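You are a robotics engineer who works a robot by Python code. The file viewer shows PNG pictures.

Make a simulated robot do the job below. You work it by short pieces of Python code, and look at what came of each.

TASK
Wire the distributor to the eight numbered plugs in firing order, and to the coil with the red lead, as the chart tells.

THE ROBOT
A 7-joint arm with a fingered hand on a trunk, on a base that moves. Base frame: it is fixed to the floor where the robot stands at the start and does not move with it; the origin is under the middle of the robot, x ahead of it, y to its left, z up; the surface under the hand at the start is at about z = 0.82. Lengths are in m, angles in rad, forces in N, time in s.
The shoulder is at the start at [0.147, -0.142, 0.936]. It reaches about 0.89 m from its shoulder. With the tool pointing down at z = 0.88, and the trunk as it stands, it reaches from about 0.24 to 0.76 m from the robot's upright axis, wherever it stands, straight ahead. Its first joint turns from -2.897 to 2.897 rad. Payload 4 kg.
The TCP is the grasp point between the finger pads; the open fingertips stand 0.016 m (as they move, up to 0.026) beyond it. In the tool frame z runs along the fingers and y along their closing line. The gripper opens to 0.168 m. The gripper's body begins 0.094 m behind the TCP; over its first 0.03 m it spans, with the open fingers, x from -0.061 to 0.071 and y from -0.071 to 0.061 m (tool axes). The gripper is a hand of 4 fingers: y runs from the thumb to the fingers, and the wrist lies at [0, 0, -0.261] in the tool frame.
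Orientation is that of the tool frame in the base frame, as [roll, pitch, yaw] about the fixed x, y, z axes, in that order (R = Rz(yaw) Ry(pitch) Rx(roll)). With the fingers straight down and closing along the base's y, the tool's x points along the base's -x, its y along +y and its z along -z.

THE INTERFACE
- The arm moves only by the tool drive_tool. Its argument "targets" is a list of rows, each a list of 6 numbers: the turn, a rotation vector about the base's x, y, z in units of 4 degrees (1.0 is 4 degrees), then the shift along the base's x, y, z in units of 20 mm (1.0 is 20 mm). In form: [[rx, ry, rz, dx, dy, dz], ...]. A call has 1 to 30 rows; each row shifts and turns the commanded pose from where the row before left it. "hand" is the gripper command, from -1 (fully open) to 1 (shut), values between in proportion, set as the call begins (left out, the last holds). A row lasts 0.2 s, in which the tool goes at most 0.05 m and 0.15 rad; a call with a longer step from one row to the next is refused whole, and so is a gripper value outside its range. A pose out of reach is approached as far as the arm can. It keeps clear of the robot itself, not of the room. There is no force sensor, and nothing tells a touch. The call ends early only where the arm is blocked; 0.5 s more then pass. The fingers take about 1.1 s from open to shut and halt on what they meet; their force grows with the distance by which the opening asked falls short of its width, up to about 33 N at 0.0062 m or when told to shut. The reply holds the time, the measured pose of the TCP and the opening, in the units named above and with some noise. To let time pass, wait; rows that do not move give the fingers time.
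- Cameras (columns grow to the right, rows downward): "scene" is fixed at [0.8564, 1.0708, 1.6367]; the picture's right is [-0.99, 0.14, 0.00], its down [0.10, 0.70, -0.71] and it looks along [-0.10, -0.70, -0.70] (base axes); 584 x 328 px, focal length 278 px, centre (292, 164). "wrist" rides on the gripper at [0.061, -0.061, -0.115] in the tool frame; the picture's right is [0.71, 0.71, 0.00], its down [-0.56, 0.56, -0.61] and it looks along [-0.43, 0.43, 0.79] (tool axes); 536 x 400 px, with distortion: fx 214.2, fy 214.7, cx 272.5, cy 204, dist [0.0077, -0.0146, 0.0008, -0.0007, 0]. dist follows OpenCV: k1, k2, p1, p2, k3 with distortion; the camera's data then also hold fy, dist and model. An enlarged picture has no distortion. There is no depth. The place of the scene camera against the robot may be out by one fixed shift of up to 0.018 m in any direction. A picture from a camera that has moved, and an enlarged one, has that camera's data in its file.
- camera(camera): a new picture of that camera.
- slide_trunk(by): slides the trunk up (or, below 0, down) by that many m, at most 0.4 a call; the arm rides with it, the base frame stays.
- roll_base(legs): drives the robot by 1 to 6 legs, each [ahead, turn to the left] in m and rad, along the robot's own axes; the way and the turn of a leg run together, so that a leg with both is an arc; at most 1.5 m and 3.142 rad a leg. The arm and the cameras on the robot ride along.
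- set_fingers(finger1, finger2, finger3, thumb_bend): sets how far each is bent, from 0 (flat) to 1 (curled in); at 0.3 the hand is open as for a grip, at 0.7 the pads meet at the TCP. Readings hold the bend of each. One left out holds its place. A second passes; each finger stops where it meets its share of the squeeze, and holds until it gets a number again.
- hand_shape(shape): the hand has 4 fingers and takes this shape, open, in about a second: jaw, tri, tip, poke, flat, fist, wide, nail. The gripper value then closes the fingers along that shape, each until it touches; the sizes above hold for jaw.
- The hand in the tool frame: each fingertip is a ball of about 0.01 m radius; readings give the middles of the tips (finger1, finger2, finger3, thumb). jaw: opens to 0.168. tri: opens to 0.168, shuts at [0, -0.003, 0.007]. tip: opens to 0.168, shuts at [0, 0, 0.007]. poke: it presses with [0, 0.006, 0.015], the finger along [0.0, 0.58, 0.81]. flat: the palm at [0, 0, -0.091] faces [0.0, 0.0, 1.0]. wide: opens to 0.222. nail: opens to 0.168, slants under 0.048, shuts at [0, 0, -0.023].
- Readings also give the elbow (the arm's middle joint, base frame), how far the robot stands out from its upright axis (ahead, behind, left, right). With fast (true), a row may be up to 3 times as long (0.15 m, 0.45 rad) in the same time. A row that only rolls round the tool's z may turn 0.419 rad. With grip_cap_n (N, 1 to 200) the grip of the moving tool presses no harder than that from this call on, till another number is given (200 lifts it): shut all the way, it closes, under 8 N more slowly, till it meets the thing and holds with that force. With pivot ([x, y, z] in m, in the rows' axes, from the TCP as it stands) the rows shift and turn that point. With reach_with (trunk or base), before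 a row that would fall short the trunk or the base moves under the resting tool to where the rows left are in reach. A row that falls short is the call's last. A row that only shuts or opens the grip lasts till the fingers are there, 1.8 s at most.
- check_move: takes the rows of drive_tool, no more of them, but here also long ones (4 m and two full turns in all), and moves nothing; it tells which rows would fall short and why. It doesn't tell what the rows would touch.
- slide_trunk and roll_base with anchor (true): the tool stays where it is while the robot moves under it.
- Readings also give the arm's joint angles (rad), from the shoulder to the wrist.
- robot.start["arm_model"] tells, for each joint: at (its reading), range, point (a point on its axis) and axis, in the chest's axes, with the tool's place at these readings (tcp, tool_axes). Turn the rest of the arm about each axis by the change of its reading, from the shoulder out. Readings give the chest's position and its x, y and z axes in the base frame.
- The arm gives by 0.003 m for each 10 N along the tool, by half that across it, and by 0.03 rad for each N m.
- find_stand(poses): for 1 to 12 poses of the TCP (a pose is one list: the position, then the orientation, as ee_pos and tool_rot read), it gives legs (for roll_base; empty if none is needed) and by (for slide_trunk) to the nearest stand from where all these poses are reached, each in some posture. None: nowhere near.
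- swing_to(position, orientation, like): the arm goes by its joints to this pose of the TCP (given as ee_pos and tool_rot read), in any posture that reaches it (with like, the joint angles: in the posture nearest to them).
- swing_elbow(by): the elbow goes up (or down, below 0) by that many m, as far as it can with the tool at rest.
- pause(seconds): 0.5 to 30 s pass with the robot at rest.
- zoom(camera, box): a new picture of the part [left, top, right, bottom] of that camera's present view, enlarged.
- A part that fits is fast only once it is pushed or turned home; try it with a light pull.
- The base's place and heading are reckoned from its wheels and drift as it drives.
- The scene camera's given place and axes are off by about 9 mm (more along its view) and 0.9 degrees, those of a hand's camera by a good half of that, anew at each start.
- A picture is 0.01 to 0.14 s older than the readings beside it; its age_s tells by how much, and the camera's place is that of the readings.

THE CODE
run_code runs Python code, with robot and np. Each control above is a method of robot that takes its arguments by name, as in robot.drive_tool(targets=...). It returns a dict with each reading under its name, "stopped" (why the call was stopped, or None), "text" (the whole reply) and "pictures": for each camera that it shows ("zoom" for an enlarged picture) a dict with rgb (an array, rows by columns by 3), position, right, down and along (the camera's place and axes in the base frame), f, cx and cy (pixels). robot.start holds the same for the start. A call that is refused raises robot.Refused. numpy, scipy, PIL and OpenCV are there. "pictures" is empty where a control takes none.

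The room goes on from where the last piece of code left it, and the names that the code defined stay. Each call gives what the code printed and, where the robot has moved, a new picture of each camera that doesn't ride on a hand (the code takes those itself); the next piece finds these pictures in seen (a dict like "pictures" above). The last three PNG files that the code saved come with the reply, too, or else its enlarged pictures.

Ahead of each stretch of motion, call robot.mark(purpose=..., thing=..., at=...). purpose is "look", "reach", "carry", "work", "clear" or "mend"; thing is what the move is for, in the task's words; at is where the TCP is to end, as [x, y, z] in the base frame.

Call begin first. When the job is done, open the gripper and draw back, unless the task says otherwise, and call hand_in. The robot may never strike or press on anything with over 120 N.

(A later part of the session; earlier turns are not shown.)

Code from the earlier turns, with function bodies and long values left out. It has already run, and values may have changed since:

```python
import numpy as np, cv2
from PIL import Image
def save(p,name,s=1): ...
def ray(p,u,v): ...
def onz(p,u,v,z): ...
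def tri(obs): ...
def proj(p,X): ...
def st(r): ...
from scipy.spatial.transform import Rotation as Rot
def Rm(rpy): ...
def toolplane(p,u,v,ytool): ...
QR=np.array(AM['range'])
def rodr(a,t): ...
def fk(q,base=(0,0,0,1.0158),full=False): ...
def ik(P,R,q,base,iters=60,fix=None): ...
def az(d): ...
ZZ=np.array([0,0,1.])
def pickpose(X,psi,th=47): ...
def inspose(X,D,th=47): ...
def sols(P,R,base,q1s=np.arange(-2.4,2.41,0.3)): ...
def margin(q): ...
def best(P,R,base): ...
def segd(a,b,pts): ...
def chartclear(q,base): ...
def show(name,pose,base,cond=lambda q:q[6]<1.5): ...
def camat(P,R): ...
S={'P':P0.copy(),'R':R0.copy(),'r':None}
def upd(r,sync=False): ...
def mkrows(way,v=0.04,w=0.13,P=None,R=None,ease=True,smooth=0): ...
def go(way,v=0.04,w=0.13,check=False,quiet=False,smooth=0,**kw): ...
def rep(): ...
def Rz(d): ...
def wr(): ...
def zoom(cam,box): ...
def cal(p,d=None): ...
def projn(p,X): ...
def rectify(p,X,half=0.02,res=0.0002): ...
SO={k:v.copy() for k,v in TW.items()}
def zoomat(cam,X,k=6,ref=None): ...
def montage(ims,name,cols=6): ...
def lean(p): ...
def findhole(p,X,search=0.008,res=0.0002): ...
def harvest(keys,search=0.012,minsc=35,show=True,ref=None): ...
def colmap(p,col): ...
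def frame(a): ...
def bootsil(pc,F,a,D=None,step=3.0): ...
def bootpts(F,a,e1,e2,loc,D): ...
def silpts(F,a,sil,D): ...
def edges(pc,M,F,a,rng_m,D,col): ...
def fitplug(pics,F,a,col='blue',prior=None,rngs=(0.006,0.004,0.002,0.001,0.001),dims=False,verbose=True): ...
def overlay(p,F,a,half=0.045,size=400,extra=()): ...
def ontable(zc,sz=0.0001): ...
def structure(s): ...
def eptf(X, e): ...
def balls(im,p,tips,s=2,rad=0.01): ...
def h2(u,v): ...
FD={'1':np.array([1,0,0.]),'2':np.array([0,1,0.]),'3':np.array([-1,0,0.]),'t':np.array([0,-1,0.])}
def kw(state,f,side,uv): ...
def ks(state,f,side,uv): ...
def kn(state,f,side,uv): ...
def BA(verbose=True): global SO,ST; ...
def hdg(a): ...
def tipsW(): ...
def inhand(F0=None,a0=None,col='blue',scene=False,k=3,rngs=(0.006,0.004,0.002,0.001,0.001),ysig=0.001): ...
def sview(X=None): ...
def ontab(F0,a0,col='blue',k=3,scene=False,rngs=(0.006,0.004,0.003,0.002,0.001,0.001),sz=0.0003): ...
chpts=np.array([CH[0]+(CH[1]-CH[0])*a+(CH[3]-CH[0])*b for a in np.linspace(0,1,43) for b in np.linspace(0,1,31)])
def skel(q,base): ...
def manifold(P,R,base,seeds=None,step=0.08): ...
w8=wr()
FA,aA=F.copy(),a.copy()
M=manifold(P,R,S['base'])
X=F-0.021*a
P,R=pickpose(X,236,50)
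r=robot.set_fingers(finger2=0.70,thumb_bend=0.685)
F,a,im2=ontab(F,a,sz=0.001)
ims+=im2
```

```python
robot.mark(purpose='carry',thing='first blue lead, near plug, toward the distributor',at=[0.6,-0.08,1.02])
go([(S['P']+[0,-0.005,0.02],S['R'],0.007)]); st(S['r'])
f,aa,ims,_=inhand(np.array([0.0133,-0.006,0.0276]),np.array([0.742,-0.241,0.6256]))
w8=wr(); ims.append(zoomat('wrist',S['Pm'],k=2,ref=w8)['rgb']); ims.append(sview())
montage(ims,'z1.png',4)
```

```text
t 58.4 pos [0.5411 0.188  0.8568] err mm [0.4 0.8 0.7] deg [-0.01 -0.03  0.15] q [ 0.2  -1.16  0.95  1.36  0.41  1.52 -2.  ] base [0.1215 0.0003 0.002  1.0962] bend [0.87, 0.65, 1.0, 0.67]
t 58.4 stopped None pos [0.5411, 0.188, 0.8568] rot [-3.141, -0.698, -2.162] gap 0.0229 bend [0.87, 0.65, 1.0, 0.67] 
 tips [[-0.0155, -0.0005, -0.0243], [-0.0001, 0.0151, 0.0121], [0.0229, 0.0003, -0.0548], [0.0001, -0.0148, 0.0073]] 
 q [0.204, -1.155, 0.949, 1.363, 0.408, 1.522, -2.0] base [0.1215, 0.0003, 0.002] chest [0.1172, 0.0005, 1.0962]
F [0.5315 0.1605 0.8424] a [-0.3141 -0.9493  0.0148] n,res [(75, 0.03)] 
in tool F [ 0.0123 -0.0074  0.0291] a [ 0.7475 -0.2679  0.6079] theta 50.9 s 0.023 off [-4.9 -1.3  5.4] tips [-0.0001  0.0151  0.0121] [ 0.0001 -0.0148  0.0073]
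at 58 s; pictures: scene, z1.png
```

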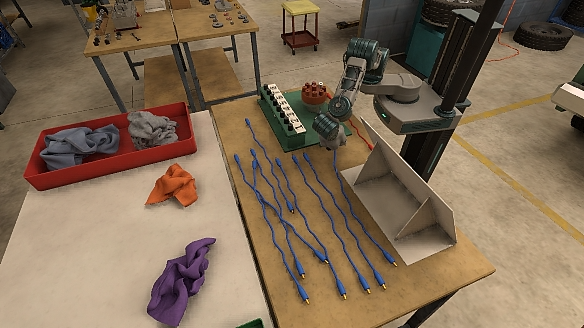

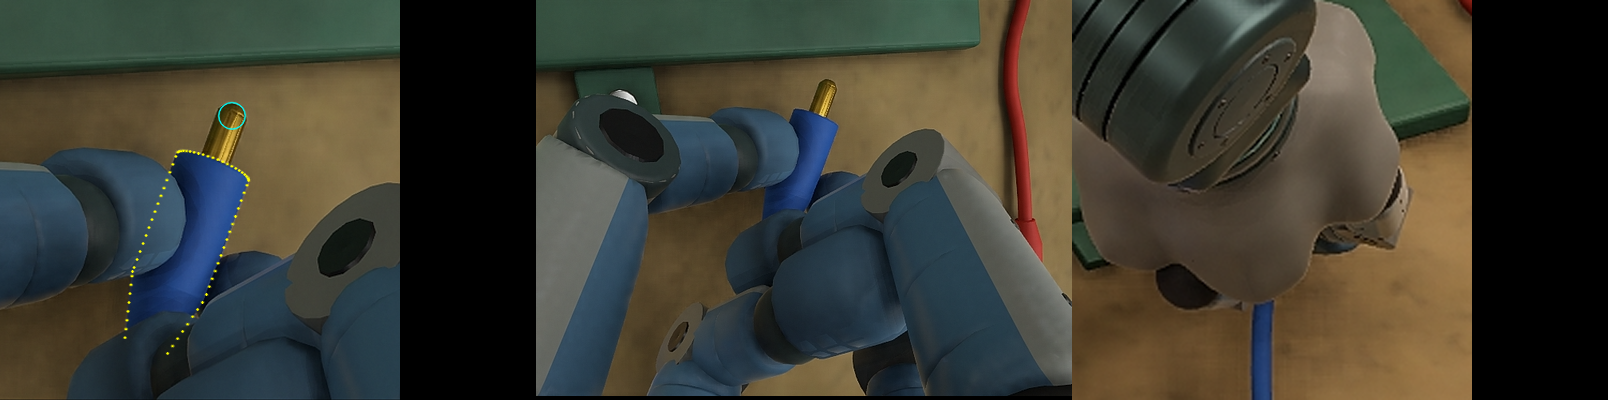

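```python
go([(S['P']+[0.008,0.0,0.06],S['R'],0.02)]); 
f,aa,ims,_=inhand(f,aa)
ims.append(cv2.resize(zoom('scene',[285,100,385,200])['rgb'][:,128:456],(400,400)))
r=robot.pause(seconds=1.5); upd(r)
f,aa,im2,_=inhand(f,aa); ims+=im2
montage(ims,'z1.png',4)
```

```text
t 59.8 pos [0.5521 0.1879 0.9181] err mm [3.4 0.7 2. ] deg [0.02 0.02 0.1 ] q [-0.16 -0.76  0.75  1.55  0.86  1.52 -2.48] base [0.1215 0.0003 0.002  1.0962] bend [0.87, 0.65, 1.0, 0.67]
F [0.5381 0.1618 0.9068] a [-0.3233 -0.9372  0.131 ] n,res [(76, 0.02)] 
in tool F [ 0.0153 -0.003   0.0276] a [ 0.8184 -0.2543  0.5154] theta 57.8 s 0.0226 off [-3.2  2.6  6.3] tips [-0.0001  0.0151  0.0121] [ 0.0001 -0.0148  0.0073]
F [0.5383 0.1616 0.9068] a [-0.3242 -0.9374  0.127 ] n,res [(75, 0.02)] 
in tool F [ 0.0155 -0.0035  0.0272] a [ 0.8156 -0.2534  0.5201] theta 57.5 s 0.0227 off [-3.   2.1  5.7] tips [-0.0001  0.0151  0.0121] [ 0.0001 -0.0148  0.0073]
at 61 s; pictures: scene, z1.png
```

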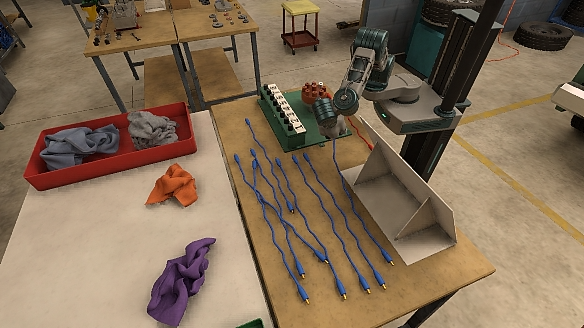

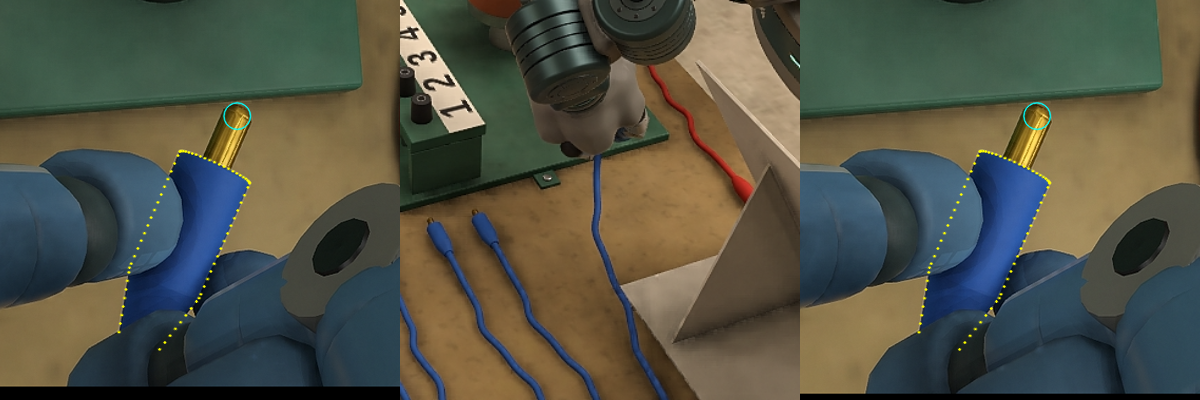

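```python
print(skel(S['q'],S['base']))
go([pickpose((0.575,0.16,0.96),232,70),pickpose((0.605,0.08,1.0),228,95)],w=0.11,v=0.03); print(skel(S['q'],S['base']))
f,aa,ims,_=inhand(f,aa,scene=True); print('world axis',S['Rm']@aa)
save(zoom('scene',[240,50,420,250]),'z2.png',2)
montage(ims,'z1.png',4)
```

```text
[0.223 0.084 0.084 0.109]
t 63.7 pos [0.6044 0.0793 1.0096] err mm [-0.1 -0.1  0.6] deg [-0.04  0.24 -0.11] q [ 1.02 -1.57  0.28  1.68 -0.05  1.1  -1.81] base [0.1215 0.0003 0.002  1.1034] bend [0.87, 0.7, 1.0, 0.68]
[0.498 0.362 0.322 0.261]
F [0.598  0.0675 0.9816] a [-0.627  -0.6874 -0.3666] n,res [(2, 0.32), (0, 9.0)] 
in tool F [ 0.0153 -0.0032  0.0268] a [0.9578 0.0032 0.2873] theta 73.3 s 0.02 off [-3.9  0.  13. ] tips [-0.0001  0.0076  0.0086] [ 0.0002 -0.0142  0.0075]
world axis [-0.627  -0.6874 -0.3666]
at 64 s; pictures: scene, z2.png, z1.png
```

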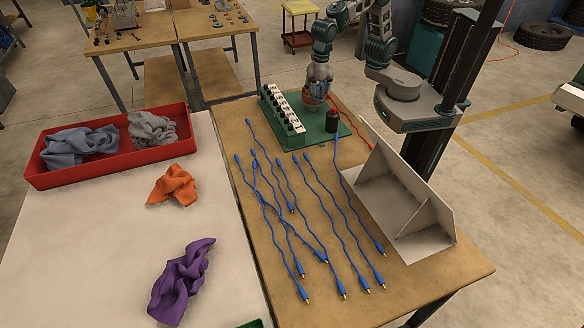

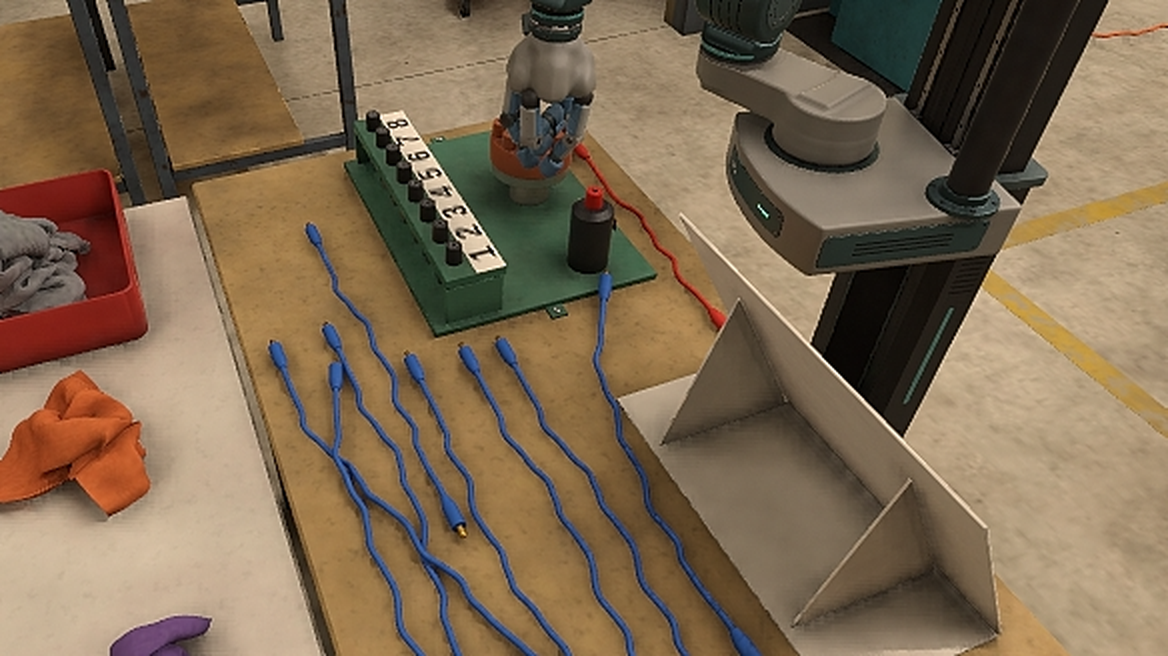

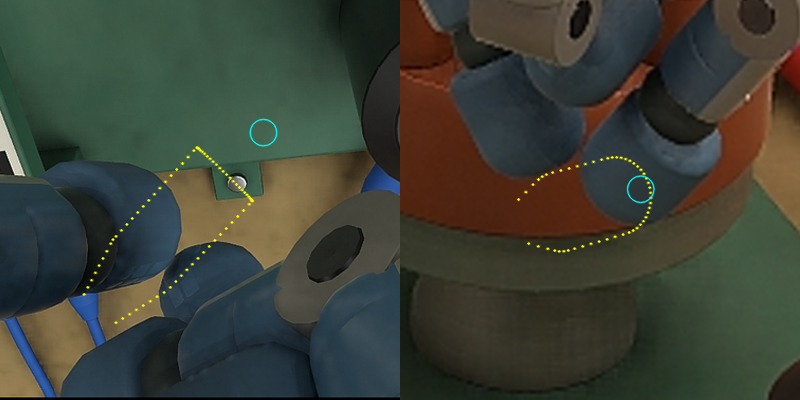

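```python
ims=harvest(['coil','1','2','3','b','c','d'],search=0.005,minsc=50)
ps=zoomat('scene',np.array([0.53,0.15,0.835])); save(ps,'z2.png',2)
w9=wr(); save(w9,'z1.png',2)
```

```text
coil [-1.   2.4  0. ] 33 skipped
1 [0.7 2.2 0. ] 10 skipped
2 [-0.4  2.6  0. ] 72 
3 [-0.4  2.6  0. ] 61
at 64 s; pictures: z2.png, z1.png
```

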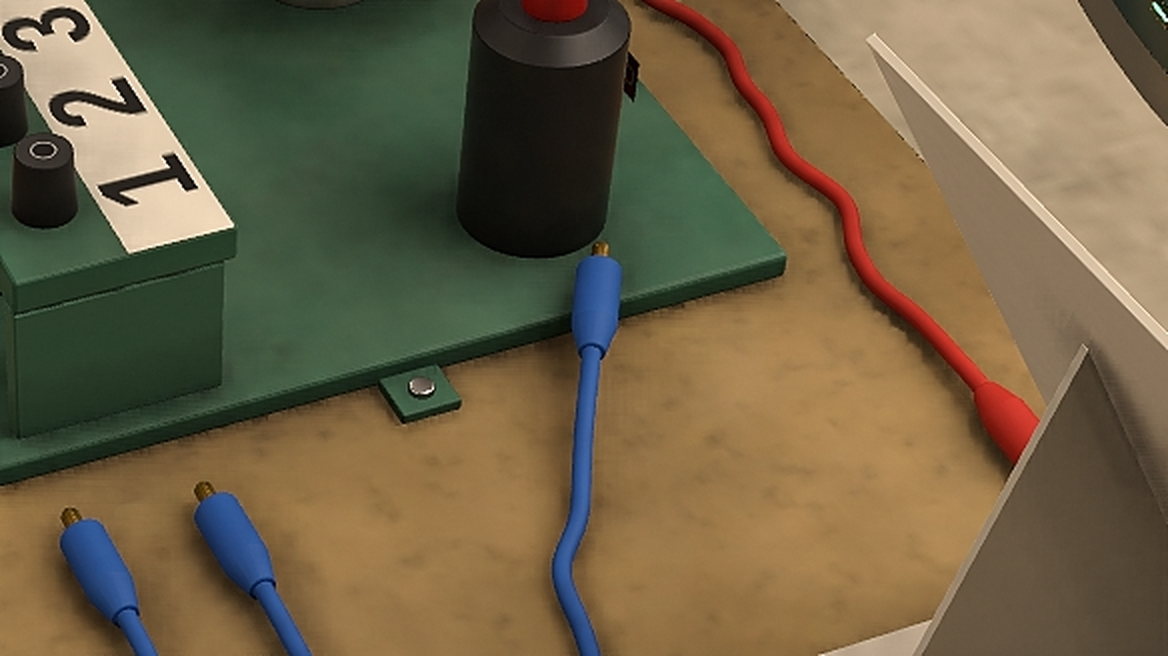

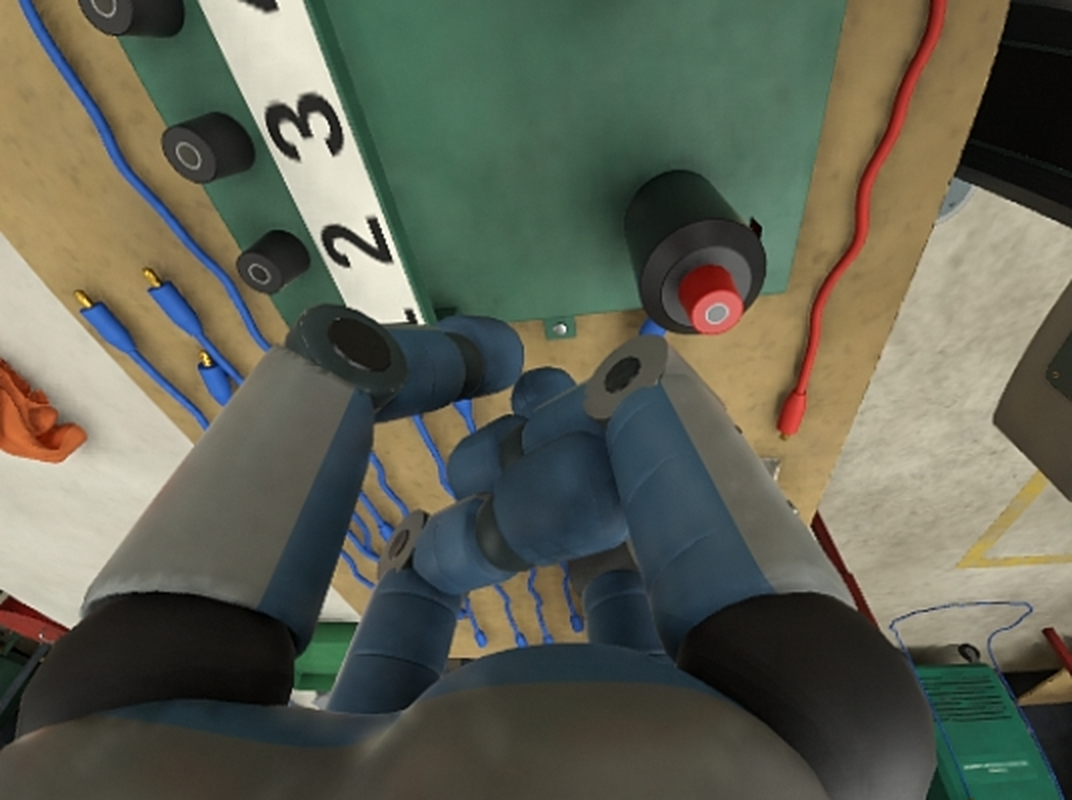

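```python
AT=np.array([-1,1,0])/np.sqrt(2); NT=np.cross(ZZ,AT)   # plug axis in the tool, and its side
BT=np.column_stack([AT,NT,ZZ])
def oriAZ(a,zt):
    a=a/np.linalg.norm(a); zt=zt-a*(zt@a); zt/=np.linalg.norm(zt)
    return np.column_stack([a,np.cross(zt,a),zt])@BT.T
SC=0.053; ZT=0.011   # face is SC ahead of the hand's axis; the plug's axis lies ZT beyond the TCP
def ins4(face,D,lean=0):
    R=oriAZ(-ZZ*np.cos(np.radians(lean))-az(D)*np.sin(np.radians(lean)),az(D)); return np.array(face)-R@(AT*SC+ZZ*ZT),R
def pick4(face,psi,zc=None):
    R=oriAZ(az(psi),-ZZ); P=np.array(face)-R@(AT*SC+ZZ*ZT)
    if zc: P[2]=zc
    return P,R
def handcaps(P,R,rf=0.0235,rr=0.019):
    o=[]
    for k,d in FD.items():
        r=rf if k in '23' else rr; rk=0.047+(r-0.01)*0.72
        b,kn,t=d*0.045+ZZ*-0.096,d*rk+ZZ*-0.041,d*(r+0.005)+ZZ*0.007; m=t+(kn-t)*0.25
        o+=[(b,kn,0.012,'prox'+k),(kn,m,0.011,'dist'+k),(m,t,0.0125,'tip'+k),(d*0.043+ZZ*-0.105,d*0.038+ZZ*-0.13,0.019,'lobe')]
    o+=[(ZZ*-0.128,ZZ*-0.14,0.04,'body'),(ZZ*-0.15,ZZ*-0.2,0.03,'neck'),(ZZ*-0.2,ZZ*-0.26,0.042,'j7'),(np.array([0.061,-0.061,-0.12]),np.array([0.03,-0.03,-0.17]),0.016,'cam')]
    return [(P+R@a,P+R@b,r,n) for a,b,r,n in o]
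def armcaps(q,base):
    P,R,p,ax=fk(q,base,True)
    return [(p[0]+ZZ*0.05,p[1]-ZZ*0.03,0.06,'link1'),(p[1],p[2],0.062,'shoulder'),(p[2],p[3],0.05,'upper'),(p[3],p[4],0.04,'fore'),(p[4]-0.02*ax[4],p[4]+0.02*ax[4],0.047,'j5'),(p[5]-0.02*ax[5],p[5]+0.02*ax[5],0.045,'j6')]
def cyl(c,r,z0,z1,n=12,dz=0.005,top=True):
    t=np.linspace(0,2*np.pi,n,endpoint=False); o=[(c[0]+r*np.cos(a),c[1]+r*np.sin(a),zz) for a in t for zz in np.linspace(z0,z1,max(2,int((z1-z0)/dz)+1))]
    if top: o+=[(c[0]+f*r*np.cos(a),c[1]+f*r*np.sin(a),z1) for a in t for f in (0.33,0.66)]
    return o
def env(filled,cable=0.08):
    E={}; ur=(SO['8']-SO['1'])/0.35; vr=np.array([-ur[1],ur[0],0])
    E['cap']=cyl(SO['C'],0.0615,0.89,0.938,32,0.012); E['coil']=cyl(SO['coil'],0.028,0.83,0.922,16,0.012)
    E['plate']=[tuple((SO['1']+ur*a+vr*b)[:2])+(0.906,) for a in np.arange(-0.04,0.391,0.012) for b in np.arange(-0.06,0.021,0.01)]
    E['chart']=chpts[::2]
    for k,X in SO.items():
        E['t'+k]=cyl(X,0.0107,X[2]-0.02,X[2])
        if k in filled: E['P'+k]=cyl(X,0.0086,X[2],X[2]+0.028,top=False)+cyl(X,0.007,X[2]+0.034,X[2]+0.035,top=False)+cyl(X,0.005,X[2]+0.042,X[2]+0.043,top=False)+cyl(X,0.0035,X[2]+0.05,X[2]+cable,6,top=False)
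    names=[k for k in E for _ in E[k]]; return np.concatenate([np.array(E[k]) for k in E]),names
def clear(caps,E):
    pts,names=E; bestv=(9,'','')
    for a,b,r,n in caps:
        d=b-a; t=np.clip((pts-a)@d/(d@d+1e-12),0,1); dd=np.linalg.norm(pts-a-t[:,None]*d,axis=1)-r; i=dd.argmin()
        if dd[i]<bestv[0]: bestv=(float(dd[i]),n,names[i])
    return bestv
def sweepD(k,filled,Ds=range(-120,150,15),lean=0):
    E=env(filled); return ' '.join(f"{D}:{clear(handcaps(*ins4(SO[k],D,lean)),E)[0]*1000:.0f}" for D in Ds)
filled=[]
for k in ['d','6','e','5','c','b','4','3','C','coil','f','7','a','8','g','2','W','1']:
    print(k.ljust(4),sweepD(k,filled)); filled.append(k)
F0=onz(cal(ps),597/2,268/2,0.838)
FA,aA=fitplug([ps],F0,az(250)+[0,0,0.05],prior=lambda F,a:np.array([(F[2]-0.839)/0.0005,(a[2]-0.06)/0.02]),rngs=(0.008,0.004,0.003,0.002,0.002)); print(hdg(aA))
```

```text
d    -120:16 -105:13 -90:10 -75:8 -60:2 -45:1 -30:4 -15:-0 0:-1 15:1 30:1 45:1 60:1 75:-1 90:1 105:1 120:1 135:4
6    -120:2 -105:3 -90:5 -75:9 -60:6 -45:2 -30:1 -15:-30 0:-22 15:-14 30:13 45:7 60:2 75:3 90:5 105:11 120:6 135:2
e    -120:-10 -105:-5 -90:1 -75:4 -60:-0 -45:-9 -30:-11 -15:-11 0:-9 15:-4 30:-1 45:1 60:1 75:1 90:4 105:9 120:11 135:13
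5    -120:2 -105:3 -90:5 -75:9 -60:6 -45:2 -30:-9 -15:-7 0:-37 15:-37 30:-15 45:-8 60:-10 75:-6 90:5 105:9 120:2 135:-10
c    -120:-4 -105:0 -90:5 -75:10 -60:13 -45:10 -30:8 -15:1 0:1 15:4 30:-0 45:-2 60:-6 75:-11 90:-10 105:-11 120:-5 135:1
b    -120:-11 -105:-11 -90:-9 -75:-4 -60:0 -45:5 -30:10 -15:13 0:10 15:8 30:2 45:1 60:4 75:-0 90:-2 105:-5 120:-11 135:-11
4    -120:2 -105:3 -90:5 -75:9 -60:6 -45:2 -30:0 -15:-5 0:-4 15:-39 30:-29 45:-16 60:-10 75:-9 90:-8 105:-5 120:-10 135:-10
3    -120:2 -105:3 -90:5 -75:11 -60:6 -45:2 -30:3 -15:-8 0:3 15:-9 30:-34 45:-26 60:-10 75:-9 90:-17 105:-35 120:-10 135:-10
C    -120:-6 -105:-10 -90:-11 -75:-4 -60:-10 -45:-10 -30:-5 -15:-10 0:-11 15:-2 30:4 45:9 60:10 75:8 90:2 105:-5 120:-9 135:-10
coil -120:21 -105:21 -90:9 -75:-36 -60:21 -45:21 -30:21 -15:21 0:21 15:21 30:21 45:21 60:21 75:-1 90:-23 105:-30 120:-34 135:-4
f    -120:-6 -105:-11 -90:-10 -75:-29 -60:-11 -45:-11 -30:-11 -15:-10 0:-10 15:-2 30:1 45:4 60:9 75:11 90:13 105:8 120:3 135:-2
7    -120:-10 -105:-9 -90:-17 -75:-35 -60:-10 -45:-10 -30:-40 -15:-40 0:-16 15:9 30:13 45:7 60:2 75:3 90:11 105:18 120:7 135:2
a    -120:-9 -105:-11 -90:-29 -75:-12 -60:-11 -45:-9 -30:-4 -15:0 0:5 15:10 30:13 45:10 60:8 75:1 90:1 105:-6 120:-11 135:-10
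8    -120:-10 -105:-9 -90:-17 -75:-35 -60:-10 -45:-17 -30:-39 -15:-30 0:4 15:9 30:13 45:18 60:21 75:21 90:21 105:21 120:21 135:21
g    -120:-11 -105:-11 -90:-11 -75:-26 -60:-11 -45:-11 -30:-9 -15:-11 0:-1 15:9 30:11 45:13 60:8 75:3 90:-2 105:-5 120:-11 135:-11
2    -120:2 -105:3 -90:11 -75:18 -60:7 -45:2 -30:3 -15:9 0:-39 15:-4 30:-19 45:-37 60:-40 75:-9 90:-17 105:-35 120:-10 135:-10
W    -120:-11 -105:-11 -90:-31 -75:-9 -60:-9 -45:-9 -30:-11 -15:-11 0:-9 15:-4 30:0 45:-2 60:-6 75:-11 90:-10 105:-11 120:-7 135:-10
1    -120:21 -105:21 -90:21 -75:21 -60:21 -45:21 -30:12 -15:16 0:9 15:-41 30:0 45:-37 60:-39 75:-11 90:-17 105:-35 120:-10 135:-10
F [0.5179 0.1237 0.8389] a [-0.3153 -0.9479  0.0455] n,res [(52, 0.18)] 
251.59996875429943
at 64 s; pictures: none, as the robot has not moved
```

```python
def sols2(P,R,base,q1s=np.arange(-1.8,2.01,0.4)):
    out=[]
    for q1 in q1s:
        sh=fk([q1,0,0,0,0,0,0],base,True)[2][2]; W=P-0.261*R[:,2]; d=W-sh; L=np.linalg.norm(d)
        if L>0.57: continue
        a=np.arctan2(d[1],d[0]); q2=(-(a-base[2])-q1+np.pi)%(2*np.pi)-np.pi
        rel=(np.arctan2(R[1,2],R[0,2])-a+np.pi)%(2*np.pi)-np.pi
        q4=np.clip(2*np.arccos(min(L/0.56,1)),0.3,2.4); q3=np.pi/2-np.arcsin(d[2]/L)-q4/2
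        for q5,q6 in [(np.clip(-rel*0.7,-1.2,1.2),-0.5),(np.clip(-rel*0.7,-1.2,1.2),0.8),(0,1.0)]:
            q=np.clip([q1,q2,q3,q4,q5,q6,0],QR[:,0],QR[:,1]); r=fk(q,base)[1]; M=r.T@R; q[6]=np.clip(np.arctan2(M[1,0]-M[0,1],M[0,0]+M[1,1]),-2.9,2.9)
            q,ok=ik(P,R,q,base,iters=30,fix=0)
            if ok: out.append(q); break
    return out
def report(name,pose,base,E):
    s=sols2(*pose,base)
    if not s: print(name,'none'); return
    sc=[(min(margin(q),0.5)+min(clear(armcaps(q,base),E)[0],0.04)*10,i) for i,q in enumerate(s)]; q=s[max(sc)[1]]; c=clear(armcaps(q,base),E)
    print(name,'q1',np.round([s[0][0],s[-1][0]],1),'best',np.round(q,2),'m %.2f'%margin(q),'clr %.3f'%c[0],c[1:])
E0=env([]); Ef=env(['d','e','c','b','C','coil'])
for base in [(0.12,0,0,1.10),(0.12,0,0,0.98),(0.0,0,0,0.98)]:
    print('BASE',base)
    for k,D in [('d',30),('d',45),('d',60),('e',60),('e',95),('c',15),('b',5),('C',50),('f',70),('a',30),('g',40),('W',30),('coil',30),('coil',-20)]:
        report(f'{k} {D}',ins4(SO[k],D),base,E0)
    for k,D in [('6',-72),('6',30),('5',-72),('4',-72),('3',-72),('2',-72),('2',-15),('1',-15),('7',30),('8',30)]:
        report(f'{k} {D}',ins4(SO[k],D),base,Ef)
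```

```text
BASE (0.12, 0, 0, 1.1)
d 30 q1 [-0.2 -0.2] best [-0.2   1.92  0.91  2.36 -1.46  0.67  0.61] m 0.00 clr 0.118 ('link1', 'coil')
d 45 q1 [0.2 0.2] best [ 0.2   1.34  0.91  2.36 -1.45  0.75  0.61] m 0.01 clr 0.128 ('j6', 'cap')
d 60 none
e 60 none
e 95 none
c 15 none
b 5 none
C 50 q1 [0.6 1. ] best [ 0.6   0.92  0.86  2.45 -1.39  0.8   0.54] m 0.07 clr 0.146 ('link1', 'cap')
f 70 none
a 30 none
g 40 q1 [0.6 0.6] best [ 0.6   1.1   0.88  2.44 -1.38  0.81  0.52] m 0.09 clr 0.146 ('link1', 'cap')
W 30 q1 [0.2 0.2] best [ 0.2   1.85  0.87  2.44 -1.33  0.99  0.49] m 0.13 clr 0.131 ('link1', 'cap')
coil 30 none
coil -20 none
6 -72 none
6 30 q1 [1.4 1.8] best [ 1.8  -1.41  1.17  1.45 -1.2  -0.56  1.42] m 0.27 clr 0.052 ('j6', 'tg')
5 -72 none
4 -72 none
3 -72 none
2 -72 none
2 -15 q1 [-1.4 -1. ] best [-1.4   1.67  0.88  2.26 -0.9  -1.57  1.45] m 0.30 clr 0.003 ('j5', 'Pcoil')
1 -15 q1 [-1. -1.] best [-1.    0.98  0.87  2.51 -0.88 -1.94  1.51] m 0.05 clr 0.027 ('j5', 'Pcoil')
7 30 q1 [1.4 1.8] best [ 1.8  -1.31  1.24  1.27 -1.21 -0.44  1.5 ] m 0.25 clr 0.094 ('j6', 'tg')
8 30 q1 [1.4 1.8] best [ 1.8  -1.23  1.35  1.   -1.22 -0.33  1.64] m 0.25 clr 0.138 ('j6', 'tg')
BASE (0.12, 0, 0, 0.98)
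d 30 q1 [1.8 1.8] best [ 1.8  -1.29  0.36  2.46 -1.39 -0.5   1.15] m 0.08 clr 0.128 ('j6', 'tW')
d 45 none
d 60 none
e 60 none
e 95 none
c 15 none
b 5 none
C 50 none
f 70 none
a 30 none
g 40 none
W 30 none
coil 30 none
coil -20 none
6 -72 q1 [-1.4 -1.4] best [-1.4   1.29  1.24  0.71  1.38 -0.07  2.73] m 0.09 clr 0.002 ('j6', 't1')
6 30 q1 [1.  1.8] best [ 1.8  -1.42  0.79  1.6  -1.08 -0.47  1.66] m 0.39 clr 0.049 ('j6', 'tg')
5 -72 none
4 -72 none
3 -72 none
2 -72 none
2 -15 q1 [-1.8 -1.8] best [-1.8   1.7   0.49  2.09  0.62 -0.91  2.87] m 0.13 clr 0.034 ('j6', 'Pcoil')
1 -15 none
7 30 q1 [1.  1.8] best [ 1.8  -1.32  0.88  1.42 -1.13 -0.37  1.71] m 0.34 clr 0.091 ('j6', 'tg')
8 30 q1 [1.  1.8] best [ 1.8  -1.23  1.    1.18 -1.17 -0.27  1.8 ] m 0.30 clr 0.136 ('j6', 'tg')
BASE (0.0, 0, 0, 0.98)
d 30 q1 [1.  1.8] best [ 1.8  -1.48  0.57  1.89 -1.06 -0.55  1.61] m 0.40 clr 0.129 ('j6', 'tW')
d 45 q1 [1.4 1.8] best [ 1.8  -1.37  0.8   1.51 -1.3  -0.23  1.66] m 0.16 clr 0.132 ('j6', 'cap')
d 60 none
e 60 none
e 95 none
c 15 q1 [1.4 1.8] best [ 1.8  -1.82  0.3   2.23 -0.41 -0.92  2.02] m 0.33 clr 0.157 ('j6', 'cap')
b 5 q1 [1.8 1.8] best [ 1.8  -2.25  0.24  2.37  0.64 -0.94  2.9 ] m 0.10 clr 0.202 ('j6', 'cap')
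C 50 q1 [1.8 1.8] best [ 1.8  -1.25  0.81  1.5  -1.46 -0.1   1.63] m 0.00 clr 0.176 ('j6', 'cap')
f 70 none
a 30 q1 [1.8 1.8] best [ 1.8  -1.3   0.43  2.27 -1.32 -0.49  1.29] m 0.15 clr 0.207 ('j6', 'cap')
g 40 q1 [1.8 1.8] best [ 1.8  -1.16  0.7   1.74 -1.42 -0.18  1.5 ] m 0.05 clr 0.210 ('j6', 'cap')
W 30 q1 [1.8 1.8] best [ 1.8  -1.21  0.48  2.18 -1.35 -0.4   1.31] m 0.12 clr 0.217 ('j6', 'cap')
coil 30 q1 [1.4 1.8] best [ 1.8  -2.01  0.31  2.29 -0.56 -0.95  1.88] m 0.28 clr 0.176 ('j6', 'cap')
coil -20 none
6 -72 none
6 30 q1 [-0.6  1.8] best [ 1.4  -1.08  0.95  1.26 -0.95 -0.4   1.85] m 0.52 clr 0.046 ('j6', 'tg')
5 -72 none
4 -72 none
3 -72 none
2 -72 none
2 -15 q1 [-1.8  1.4] best [-1.8   1.76  0.81  1.46  0.39 -0.66  2.6 ] m 0.40 clr 0.032 ('j6', 'Pcoil')
1 -15 q1 [-1.8  1. ] best [-1.8   1.62  0.8   1.49  0.56 -0.64  2.72] m 0.29 clr 0.047 ('j6', 'chart')
7 30 q1 [0.2 1.4] best [ 1.4  -0.99  1.06  1.03 -1.01 -0.3   1.92] m 0.46 clr 0.088 ('j6', 'tg')
8 30 q1 [0.2 1.4] best [ 1.4  -0.9   1.26  0.64 -1.04 -0.17  2.08] m 0.42 clr 0.133 ('j6', 'cap')
at 64 s; pictures: none, as the robot has not moved
```

```python
def gval(r): return float(1-2*(2*(r-0.01))/0.168)
Ph,Rh=pick4(FA,hdg(aA),0.90)
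print(Ph,Rot.from_matrix(Rh@S['R'].T).as_rotvec(degrees=True))
def yawto(R0_,R1,sign,n=4):
    # orientations on the way from R0_ to R1, turning about the vertical in the given sense
    M=R1@R0_.T; y=np.degrees(np.arctan2(M[1,0]-M[0,1],M[0,0]+M[1,1]))
    if sign>0 and y<0: y+=360
    if sign<0 and y>0: y-=360
    rest=Rot.from_matrix(Rz(-y)@M).as_rotvec()
    return [Rz(y*t)@Rot.from_rotvec(rest*t).as_matrix()@R0_ for t in np.arange(1,n+1)/n]
Rs_=yawto(S['R'],Rh,-1)
P1=np.array([0.575,0.13,1.0])
way=[(S['P']+(P1-S['P'])*0.4,Rs_[0]),(P1,Rs_[1]),(np.r_[Ph[:2]+[0.015,0],0.96],Rs_[2]),(Ph,Rs_[3])]
robot.mark(purpose='mend',thing='first blue lead: take the dropped plug with four fingers',at=[float(x) for x in Ph])
go(way,check=True)
go(way,w=0.25,hand=gval(0.036),fast=True); st(S['r'])
w9=wr(); save(w9,'z1.png',2)
```

```text
[0.5346 0.174  0.9   ] [ -5.601   -4.2668 158.4642]
29 every row is in reach
fingertips at the last pose, as now bent (base frame): [[0.522, 0.168, 0.925], [0.539, 0.168, 0.892], [0.557, 0.185, 0.956], [0.53, 0.187, 0.894]]
t 67.2 pos [0.5362 0.1737 0.9005] err mm [ 1.6 -0.3  0.5] deg [ 0.    0.07 -0.24] q [ 0.97 -1.83  0.53  1.72 -0.    0.89  1.98] base [0.1215 0.0003 0.002  1.1036] bend [0.58, 0.57, 0.58, 0.58]
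t 67.2 stopped None pos [0.5362, 0.1737, 0.9005] rot [-3.141, 0.001, 0.46] gap 0.0509 bend [0.58, 0.57, 0.58, 0.58] 
 tips [[0.0351, 0.0004, 0.0074], [0.0002, 0.0362, 0.0064], [-0.035, -0.0001, 0.0053], [0.0003, -0.0346, 0.0068]] 
 q [0.97, -1.834, 0.527, 1.723, -0.003, 0.892, 1.979] base [0.1215, 0.0003, 0.002] chest [0.1178, -0.0012, 1.1036]
at 67 s; pictures: scene, z1.png
```

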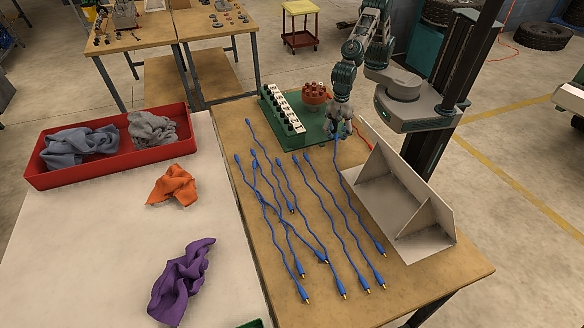

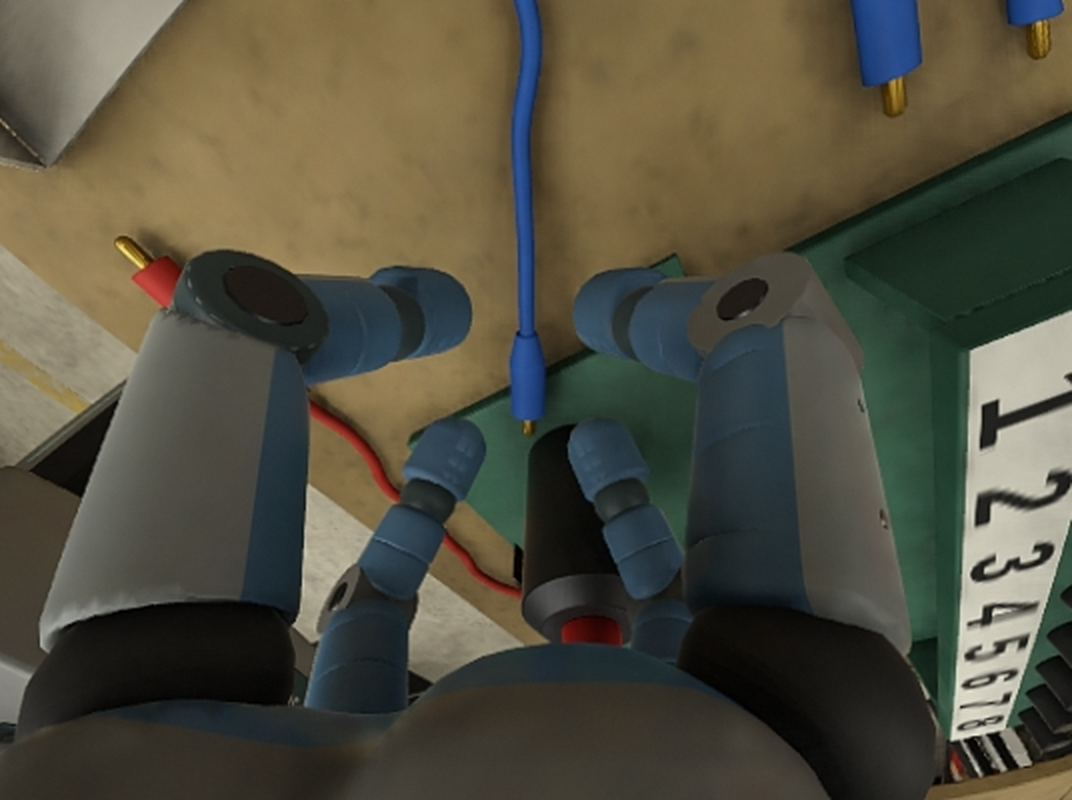

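```python
pw=zoomat('wrist',FA-0.02*aA,k=4,ref=w9)
F,a=fitplug([pw,ps],FA,aA,rngs=(0.005,0.003,0.002,0.001,0.001)); print(hdg(a))
wc=cal(w9)
print('edge',[onz(wc,u/2,v/2,0.8295) for u,v in [(412,436),(590,350),(850,225)]])
print('corner',tri([(wc,411/2,437/2),(cal(ps),785/2,257/2)]))
print('tab',onz(wc,677/2,256/2,0.823),onz(cal(ps),404/2,420/2,0.823),onz(cal(ps),461/2,402/2,0.823))
print('cable',[ (u,v,onz(wc,u/2,v/2,0.834)) for u,v in [(526,320),(525,250),(521,150)]])
FA,aA=F,a
P,R=pick4(FA,hdg(aA))
print([ (k,P+R@(d*0.04)) for k,d in FD.items()]); print([ (k,P+R@(d*0.027)) for k,d in FD.items()])
montage([overlay(pw,F,a),overlay(ps,F,a)],'z1.png')
```

```text
F [0.5187 0.1251 0.8393] a [-0.3146 -0.9485  0.0368] n,res [(128, 0.09), (52, 0.43)] 
251.65065065589
edge [array([0.4475, 0.1218, 0.8295]), array([0.5567, 0.1441, 0.8295]), array([0.671 , 0.1672, 0.8295])]
corner (array([0.4451, 0.1208, 0.8312]), [0.0023545207609916236, 0.0023545207609916774])
tab [0.6041 0.1737 0.823 ] [0.6033 0.1752 0.823 ] [0.5805 0.1691 0.823 ]
cable [(526, 320, array([0.5336, 0.1707, 0.834 ])), (525, 250, array([0.5437, 0.2   , 0.834 ])), (521, 150, array([0.5543, 0.2334, 0.834 ]))]
[('1', array([0.5711, 0.1934, 0.8503])), ('2', array([0.5533, 0.1397, 0.8503])), ('3', array([0.4996, 0.1575, 0.8503])), ('t', array([0.5174, 0.2112, 0.8503]))]
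[('1', array([0.5595, 0.1875, 0.8503])), ('2', array([0.5475, 0.1513, 0.8503])), ('3', array([0.5112, 0.1633, 0.8503])), ('t', array([0.5232, 0.1996, 0.8503]))]
at 67 s; pictures: z1.png
```

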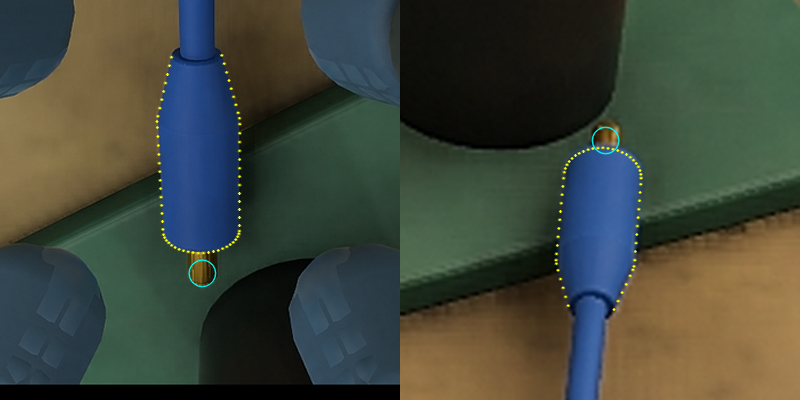

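```python
def pick4t(face,psi,zc,al=0,sc=SC):
    t=np.radians(al); R=oriAZ(az(psi)*np.cos(t)+ZZ*np.sin(t),-ZZ*np.cos(t)+az(psi)*np.sin(t))
    c=np.array(face)-sc*az(psi); c[2]=zc
    return c-0.007*R[:,2],R
def tips4():
    t=np.array(S['r']['fingertips']); return 'r '+str(np.round(np.hypot(t[:,0],t[:,1])*1000,1))+' z '+str(np.round(t[:,2]*1000,1))+' lat '+str(np.round([t[0,1]*1000,t[1,0]*1000,t[2,1]*1000,t[3,0]*1000],1))+' zW '+str(np.round([x[2] for x in tipsW()],4))
def held(F0,a0,col='blue',scene=False,k=4,rngs=(0.006,0.004,0.002,0.001,0.001),zs=0.002):
    Pm,Rm_=S['Pm'],S['Rm']; B=Rm_@BT
    Fw=Pm+B@F0; aw=B@a0; pics=[zoomat('wrist',Fw-0.015*aw,k=k)]
    if scene: pics.append(zoomat('scene',Fw))
    def prior(F,a):
        f=B.T@(F-Pm); aa=B.T@a; c=f+aa*((0.02-f[0])/aa[0])
        return np.array([(c[2]-0.011)/zs,(aa[2]-a0[2])/0.1])
    F,a=fitplug(pics,Fw,aw,col,prior,rngs)
    f=B.T@(F-Pm); aa=B.T@a
    print('held: face (along,side,out) mm',np.round(f*1000,1),'skew %.1f out %.1f'%(np.degrees(np.arcsin(aa[1])),np.degrees(np.arcsin(aa[2]))),tips4())
    return f,aa,[overlay(p,F,a,half=0.05) for p in pics]
Pp,Rp=pick4t(FA,hdg(aA),0.8385,10)
robot.mark(purpose='mend',thing='first blue lead: take the dropped plug with four fingers',at=[float(x) for x in Pp])
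go([(Pp+[-0.001,0,0.02],Rp,0.02),(Pp-[0.001,0,0],Rp,0.008)],hand=gval(0.031)); print(tips4())
B=S['Rm']@BT; f,aa,ims=held(B.T@(FA-S['Pm']),B.T@aA,zs=0.01)
r=robot.drive_tool(targets=[[0]*6],hand=1.0); upd(r); rep()
f,aa,im2=held(f,aa); ims+=im2
go([(S['P']+[0.003,0.008,0.03],S['R'],0.012)])
f,aa,im2=held(f,aa); ims+=im2; ims.append(sview())
montage(ims,'z1.png',4)
```

```text
t 68.6 pos [0.5363 0.1763 0.8454] err mm [ 1.6 -0.3  0. ] deg [-0.08 -0.3  -0.  ] q [ 0.84 -1.78  0.73  1.61  0.1   0.96  1.97] base [0.1215 0.0003 0.002  1.1035] bend [0.6, 0.6, 0.6, 0.6]
r [30.4 29.7 30.7 29. ] z [6.5 6.9 6.8 6.3] lat [0.2 0.2 0.2 0.2] zW [0.8354 0.8423 0.8424 0.8355]
F [0.5182 0.1236 0.8398] a [-0.3071 -0.9441  0.1196] n,res [(128, 0.03)] 
held: face (along,side,out) mm [53.9  0.6 15.2] skew -0.4 out 3.1 r [30.4 29.7 30.7 29. ] z [6.5 6.9 6.8 6.3] lat [0.2 0.2 0.2 0.2] zW [0.8354 0.8423 0.8424 0.8355]
t 70.5 pos [0.5362 0.1773 0.8462] err mm [1.5 0.7 0.8] deg [-0.08 -0.3  -0.  ] q [ 0.84 -1.78  0.73  1.61  0.1   0.96  1.97] base [0.1215 0.0003 0.002  1.1036] bend [0.67, 0.66, 0.66, 0.7]
F [0.5173 0.1273 0.8402] a [-0.3366 -0.9274  0.1633] n,res [(48, 0.08)] 
held: face (along,side,out) mm [51.5  2.3 15.2] skew 1.5 out 0.6 r [11.5 12.8 15.1 12.6] z [ 9.6 11.3 10.7  8.8] lat [ 0.  -0.4  0.2 -1.1] zW [0.8354 0.8367 0.8375 0.8361]
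t 72.3 pos [0.54   0.1864 0.8763] err mm [2.3 1.8 0.9] deg [-0.08 -0.3  -0.  ] q [ 0.81 -1.76  0.67  1.59  0.11  1.04  1.96] base [0.1215 0.0003 0.002  1.1035] bend [0.7, 0.68, 0.67, 0.71]
F [0.5239 0.1367 0.8719] a [-0.3274 -0.9257  0.1892] n,res [(42, 0.08)] 
held: face (along,side,out) mm [50.7 -0.3 13.4] skew 1.0 out -0.9 r [ 8.1 10.5 11.2  6.8] z [ 8.  10.2 10.1  5.2] lat [ 0.6 -0.4 -0.7 -0.1] zW [0.8675 0.8676 0.8676 0.8703]
at 72 s; pictures: scene, z1.png
```

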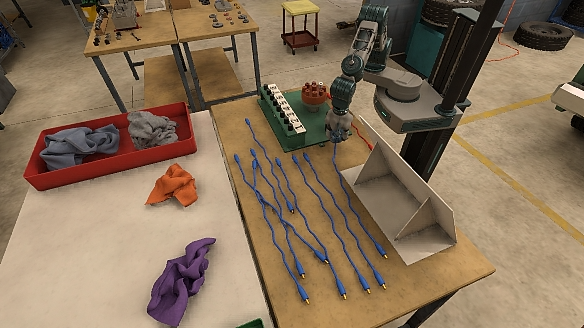

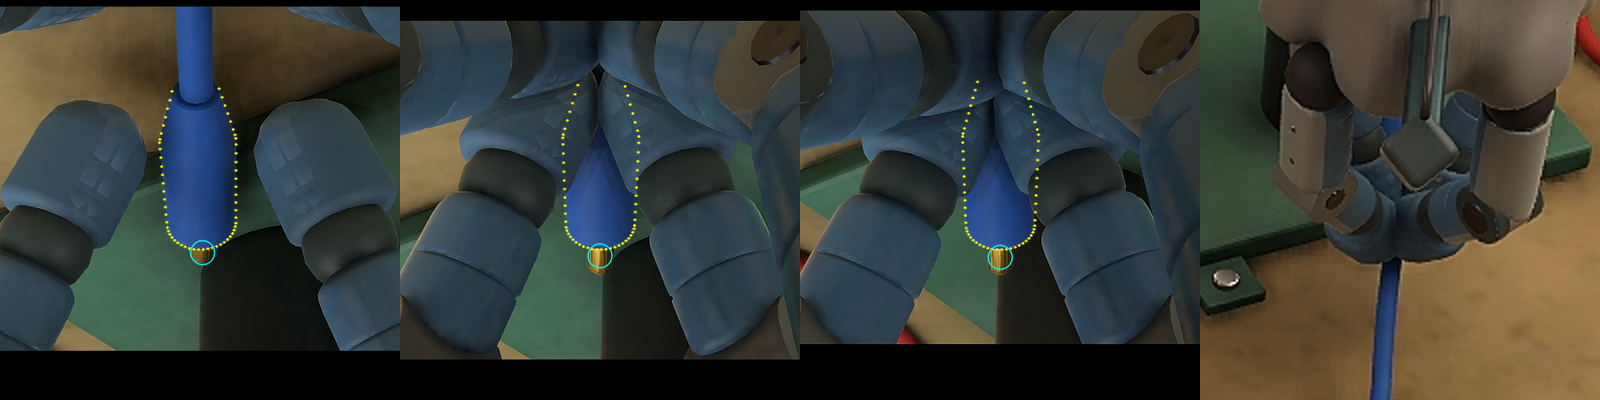

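```python
w10=wr(); pw=zoomat('wrist',S['Pm']+S['Rm']@(AT*0.01+ZZ*0.01),k=2.6,ref=w10)
im=cv2.resize(pw['rgb'],None,fx=2,fy=2,interpolation=cv2.INTER_CUBIC); Image.fromarray(balls(im,pw,tipsW())).save('z1.png')
ps2=zoomat('scene',S['Pm']); im=cv2.resize(ps2['rgb'][64:264,172:412],None,fx=4,fy=4,interpolation=cv2.INTER_CUBIC); Image.fromarray(im).save('z2.png')
```

```text
at 72 s; pictures: z1.png, z2.png
```

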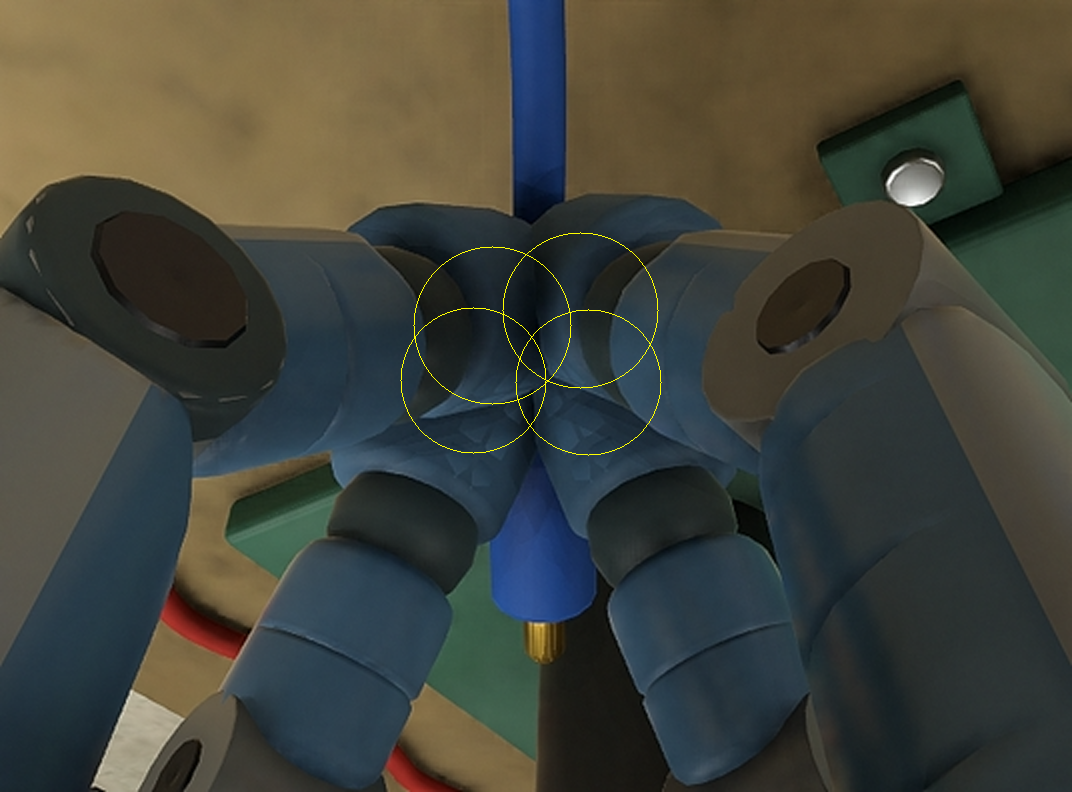

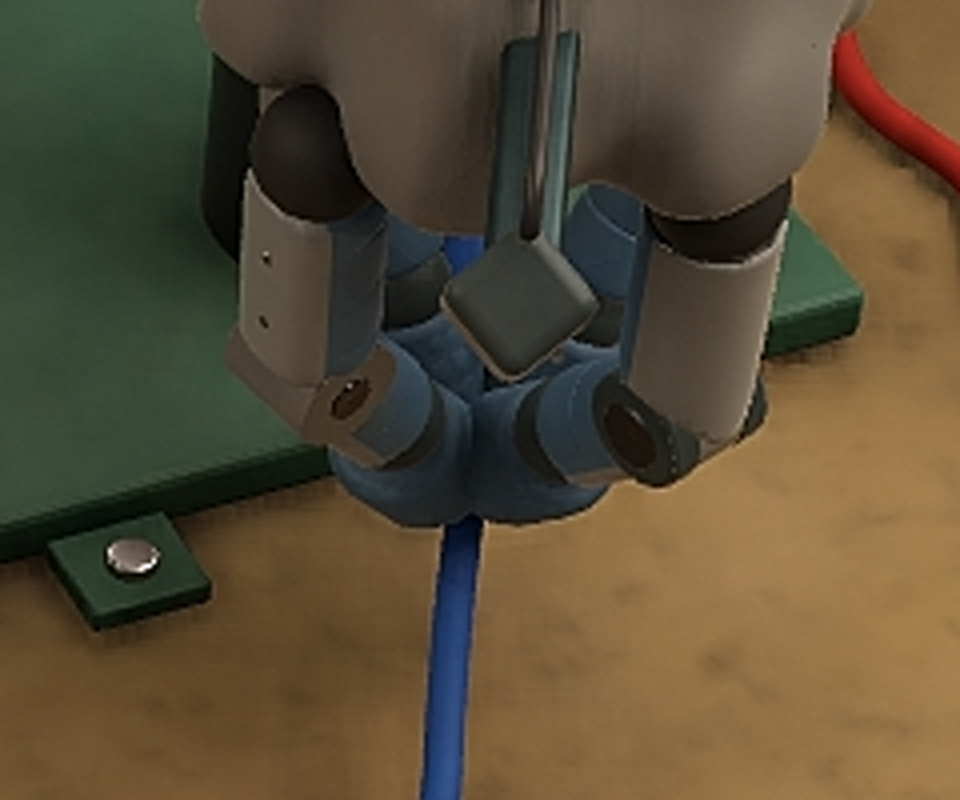

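```python
def pose4(tcp,psi,pitch):
    # pitch 0: hand down, plug level along psi; pitch 90: hand level, pin down, hand pointing along psi+180
    t=np.radians(pitch); return np.array(tcp,float),oriAZ(az(psi)*np.cos(t)-ZZ*np.sin(t),-ZZ*np.cos(t)-az(psi)*np.sin(t))
def simpath(way,E,q=None,base=None,v=0.04,w=0.13,show=True):
    rows,pp,rr=mkrows(way,v,w); q=S['q'].copy() if q is None else q; base=base or S['base']; worst=(9,); bad=0
    for P,R in zip(pp[1:],rr[1:].as_matrix()):
        q,ok=ik(P,R,q,base); bad+=not ok; c=min(clear(armcaps(q,base),E),clear(handcaps(P,R,0.015,0.012),E))
        if c[0]<worst[0]: worst=c+(P.round(3),)
    if show: print('sim rows',len(rows),'unreached',bad,'worst',worst,'q',np.round(q,2))
    return q
way=[pose4((0.57,0.19,0.96),248,0),pose4((0.63,0.12,1.03),240,25),pose4((0.68,0.03,1.06),228,50)]
simpath(way,E0); go(way,check=True)
robot.mark(purpose='carry',thing='first blue lead, to spark plug 6',at=[0.77,-0.12,1.0])
go(way,v=0.03,w=0.11,smooth=1)
f,aa,ims=held(f,aa,scene=True); montage(ims,'z1.png')
save(zoom('scene',[220,30,420,250]),'z2.png',2)
```

```text
sim rows 11 unreached 0 worst (0.04500698604274064, 'prox2', 'coil', array([0.544, 0.186, 0.893])) q [ 1.56 -1.57  0.31  1.82 -0.63  0.27  1.94]
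11 every row is in reach
fingertips at the last pose, as now bent (base frame): [[0.692, 0.034, 1.06], [0.689, 0.028, 1.049], [0.676, 0.038, 1.048], [0.682, 0.039, 1.062]]
t 75.3 pos [0.6828 0.0304 1.0616] err mm [2.8 0.4 1.6] deg [-0.24 -0.05  0.01] q [ 1.51 -1.52  0.29  1.83 -0.62  0.28  1.94] base [0.1215 0.0003 0.002  1.1005] bend [0.7, 0.68, 0.68, 0.71]
F [0.6667 0.0104 1.0205] a [-0.5145 -0.6518 -0.5572] n,res [(45, 0.06), (26, 0.1)] 
held: face (along,side,out) mm [48.  -1.3  6.9] skew -3.0 out -15.9 r [ 8.1 10.2 11.2  6.8] z [ 8.  10.3 10.1  5.2] lat [ 0.6 -0.5 -0.7 -0.1] zW [1.0605 1.0492 1.0494 1.0619]
at 75 s; pictures: scene, z1.png, z2.png
```

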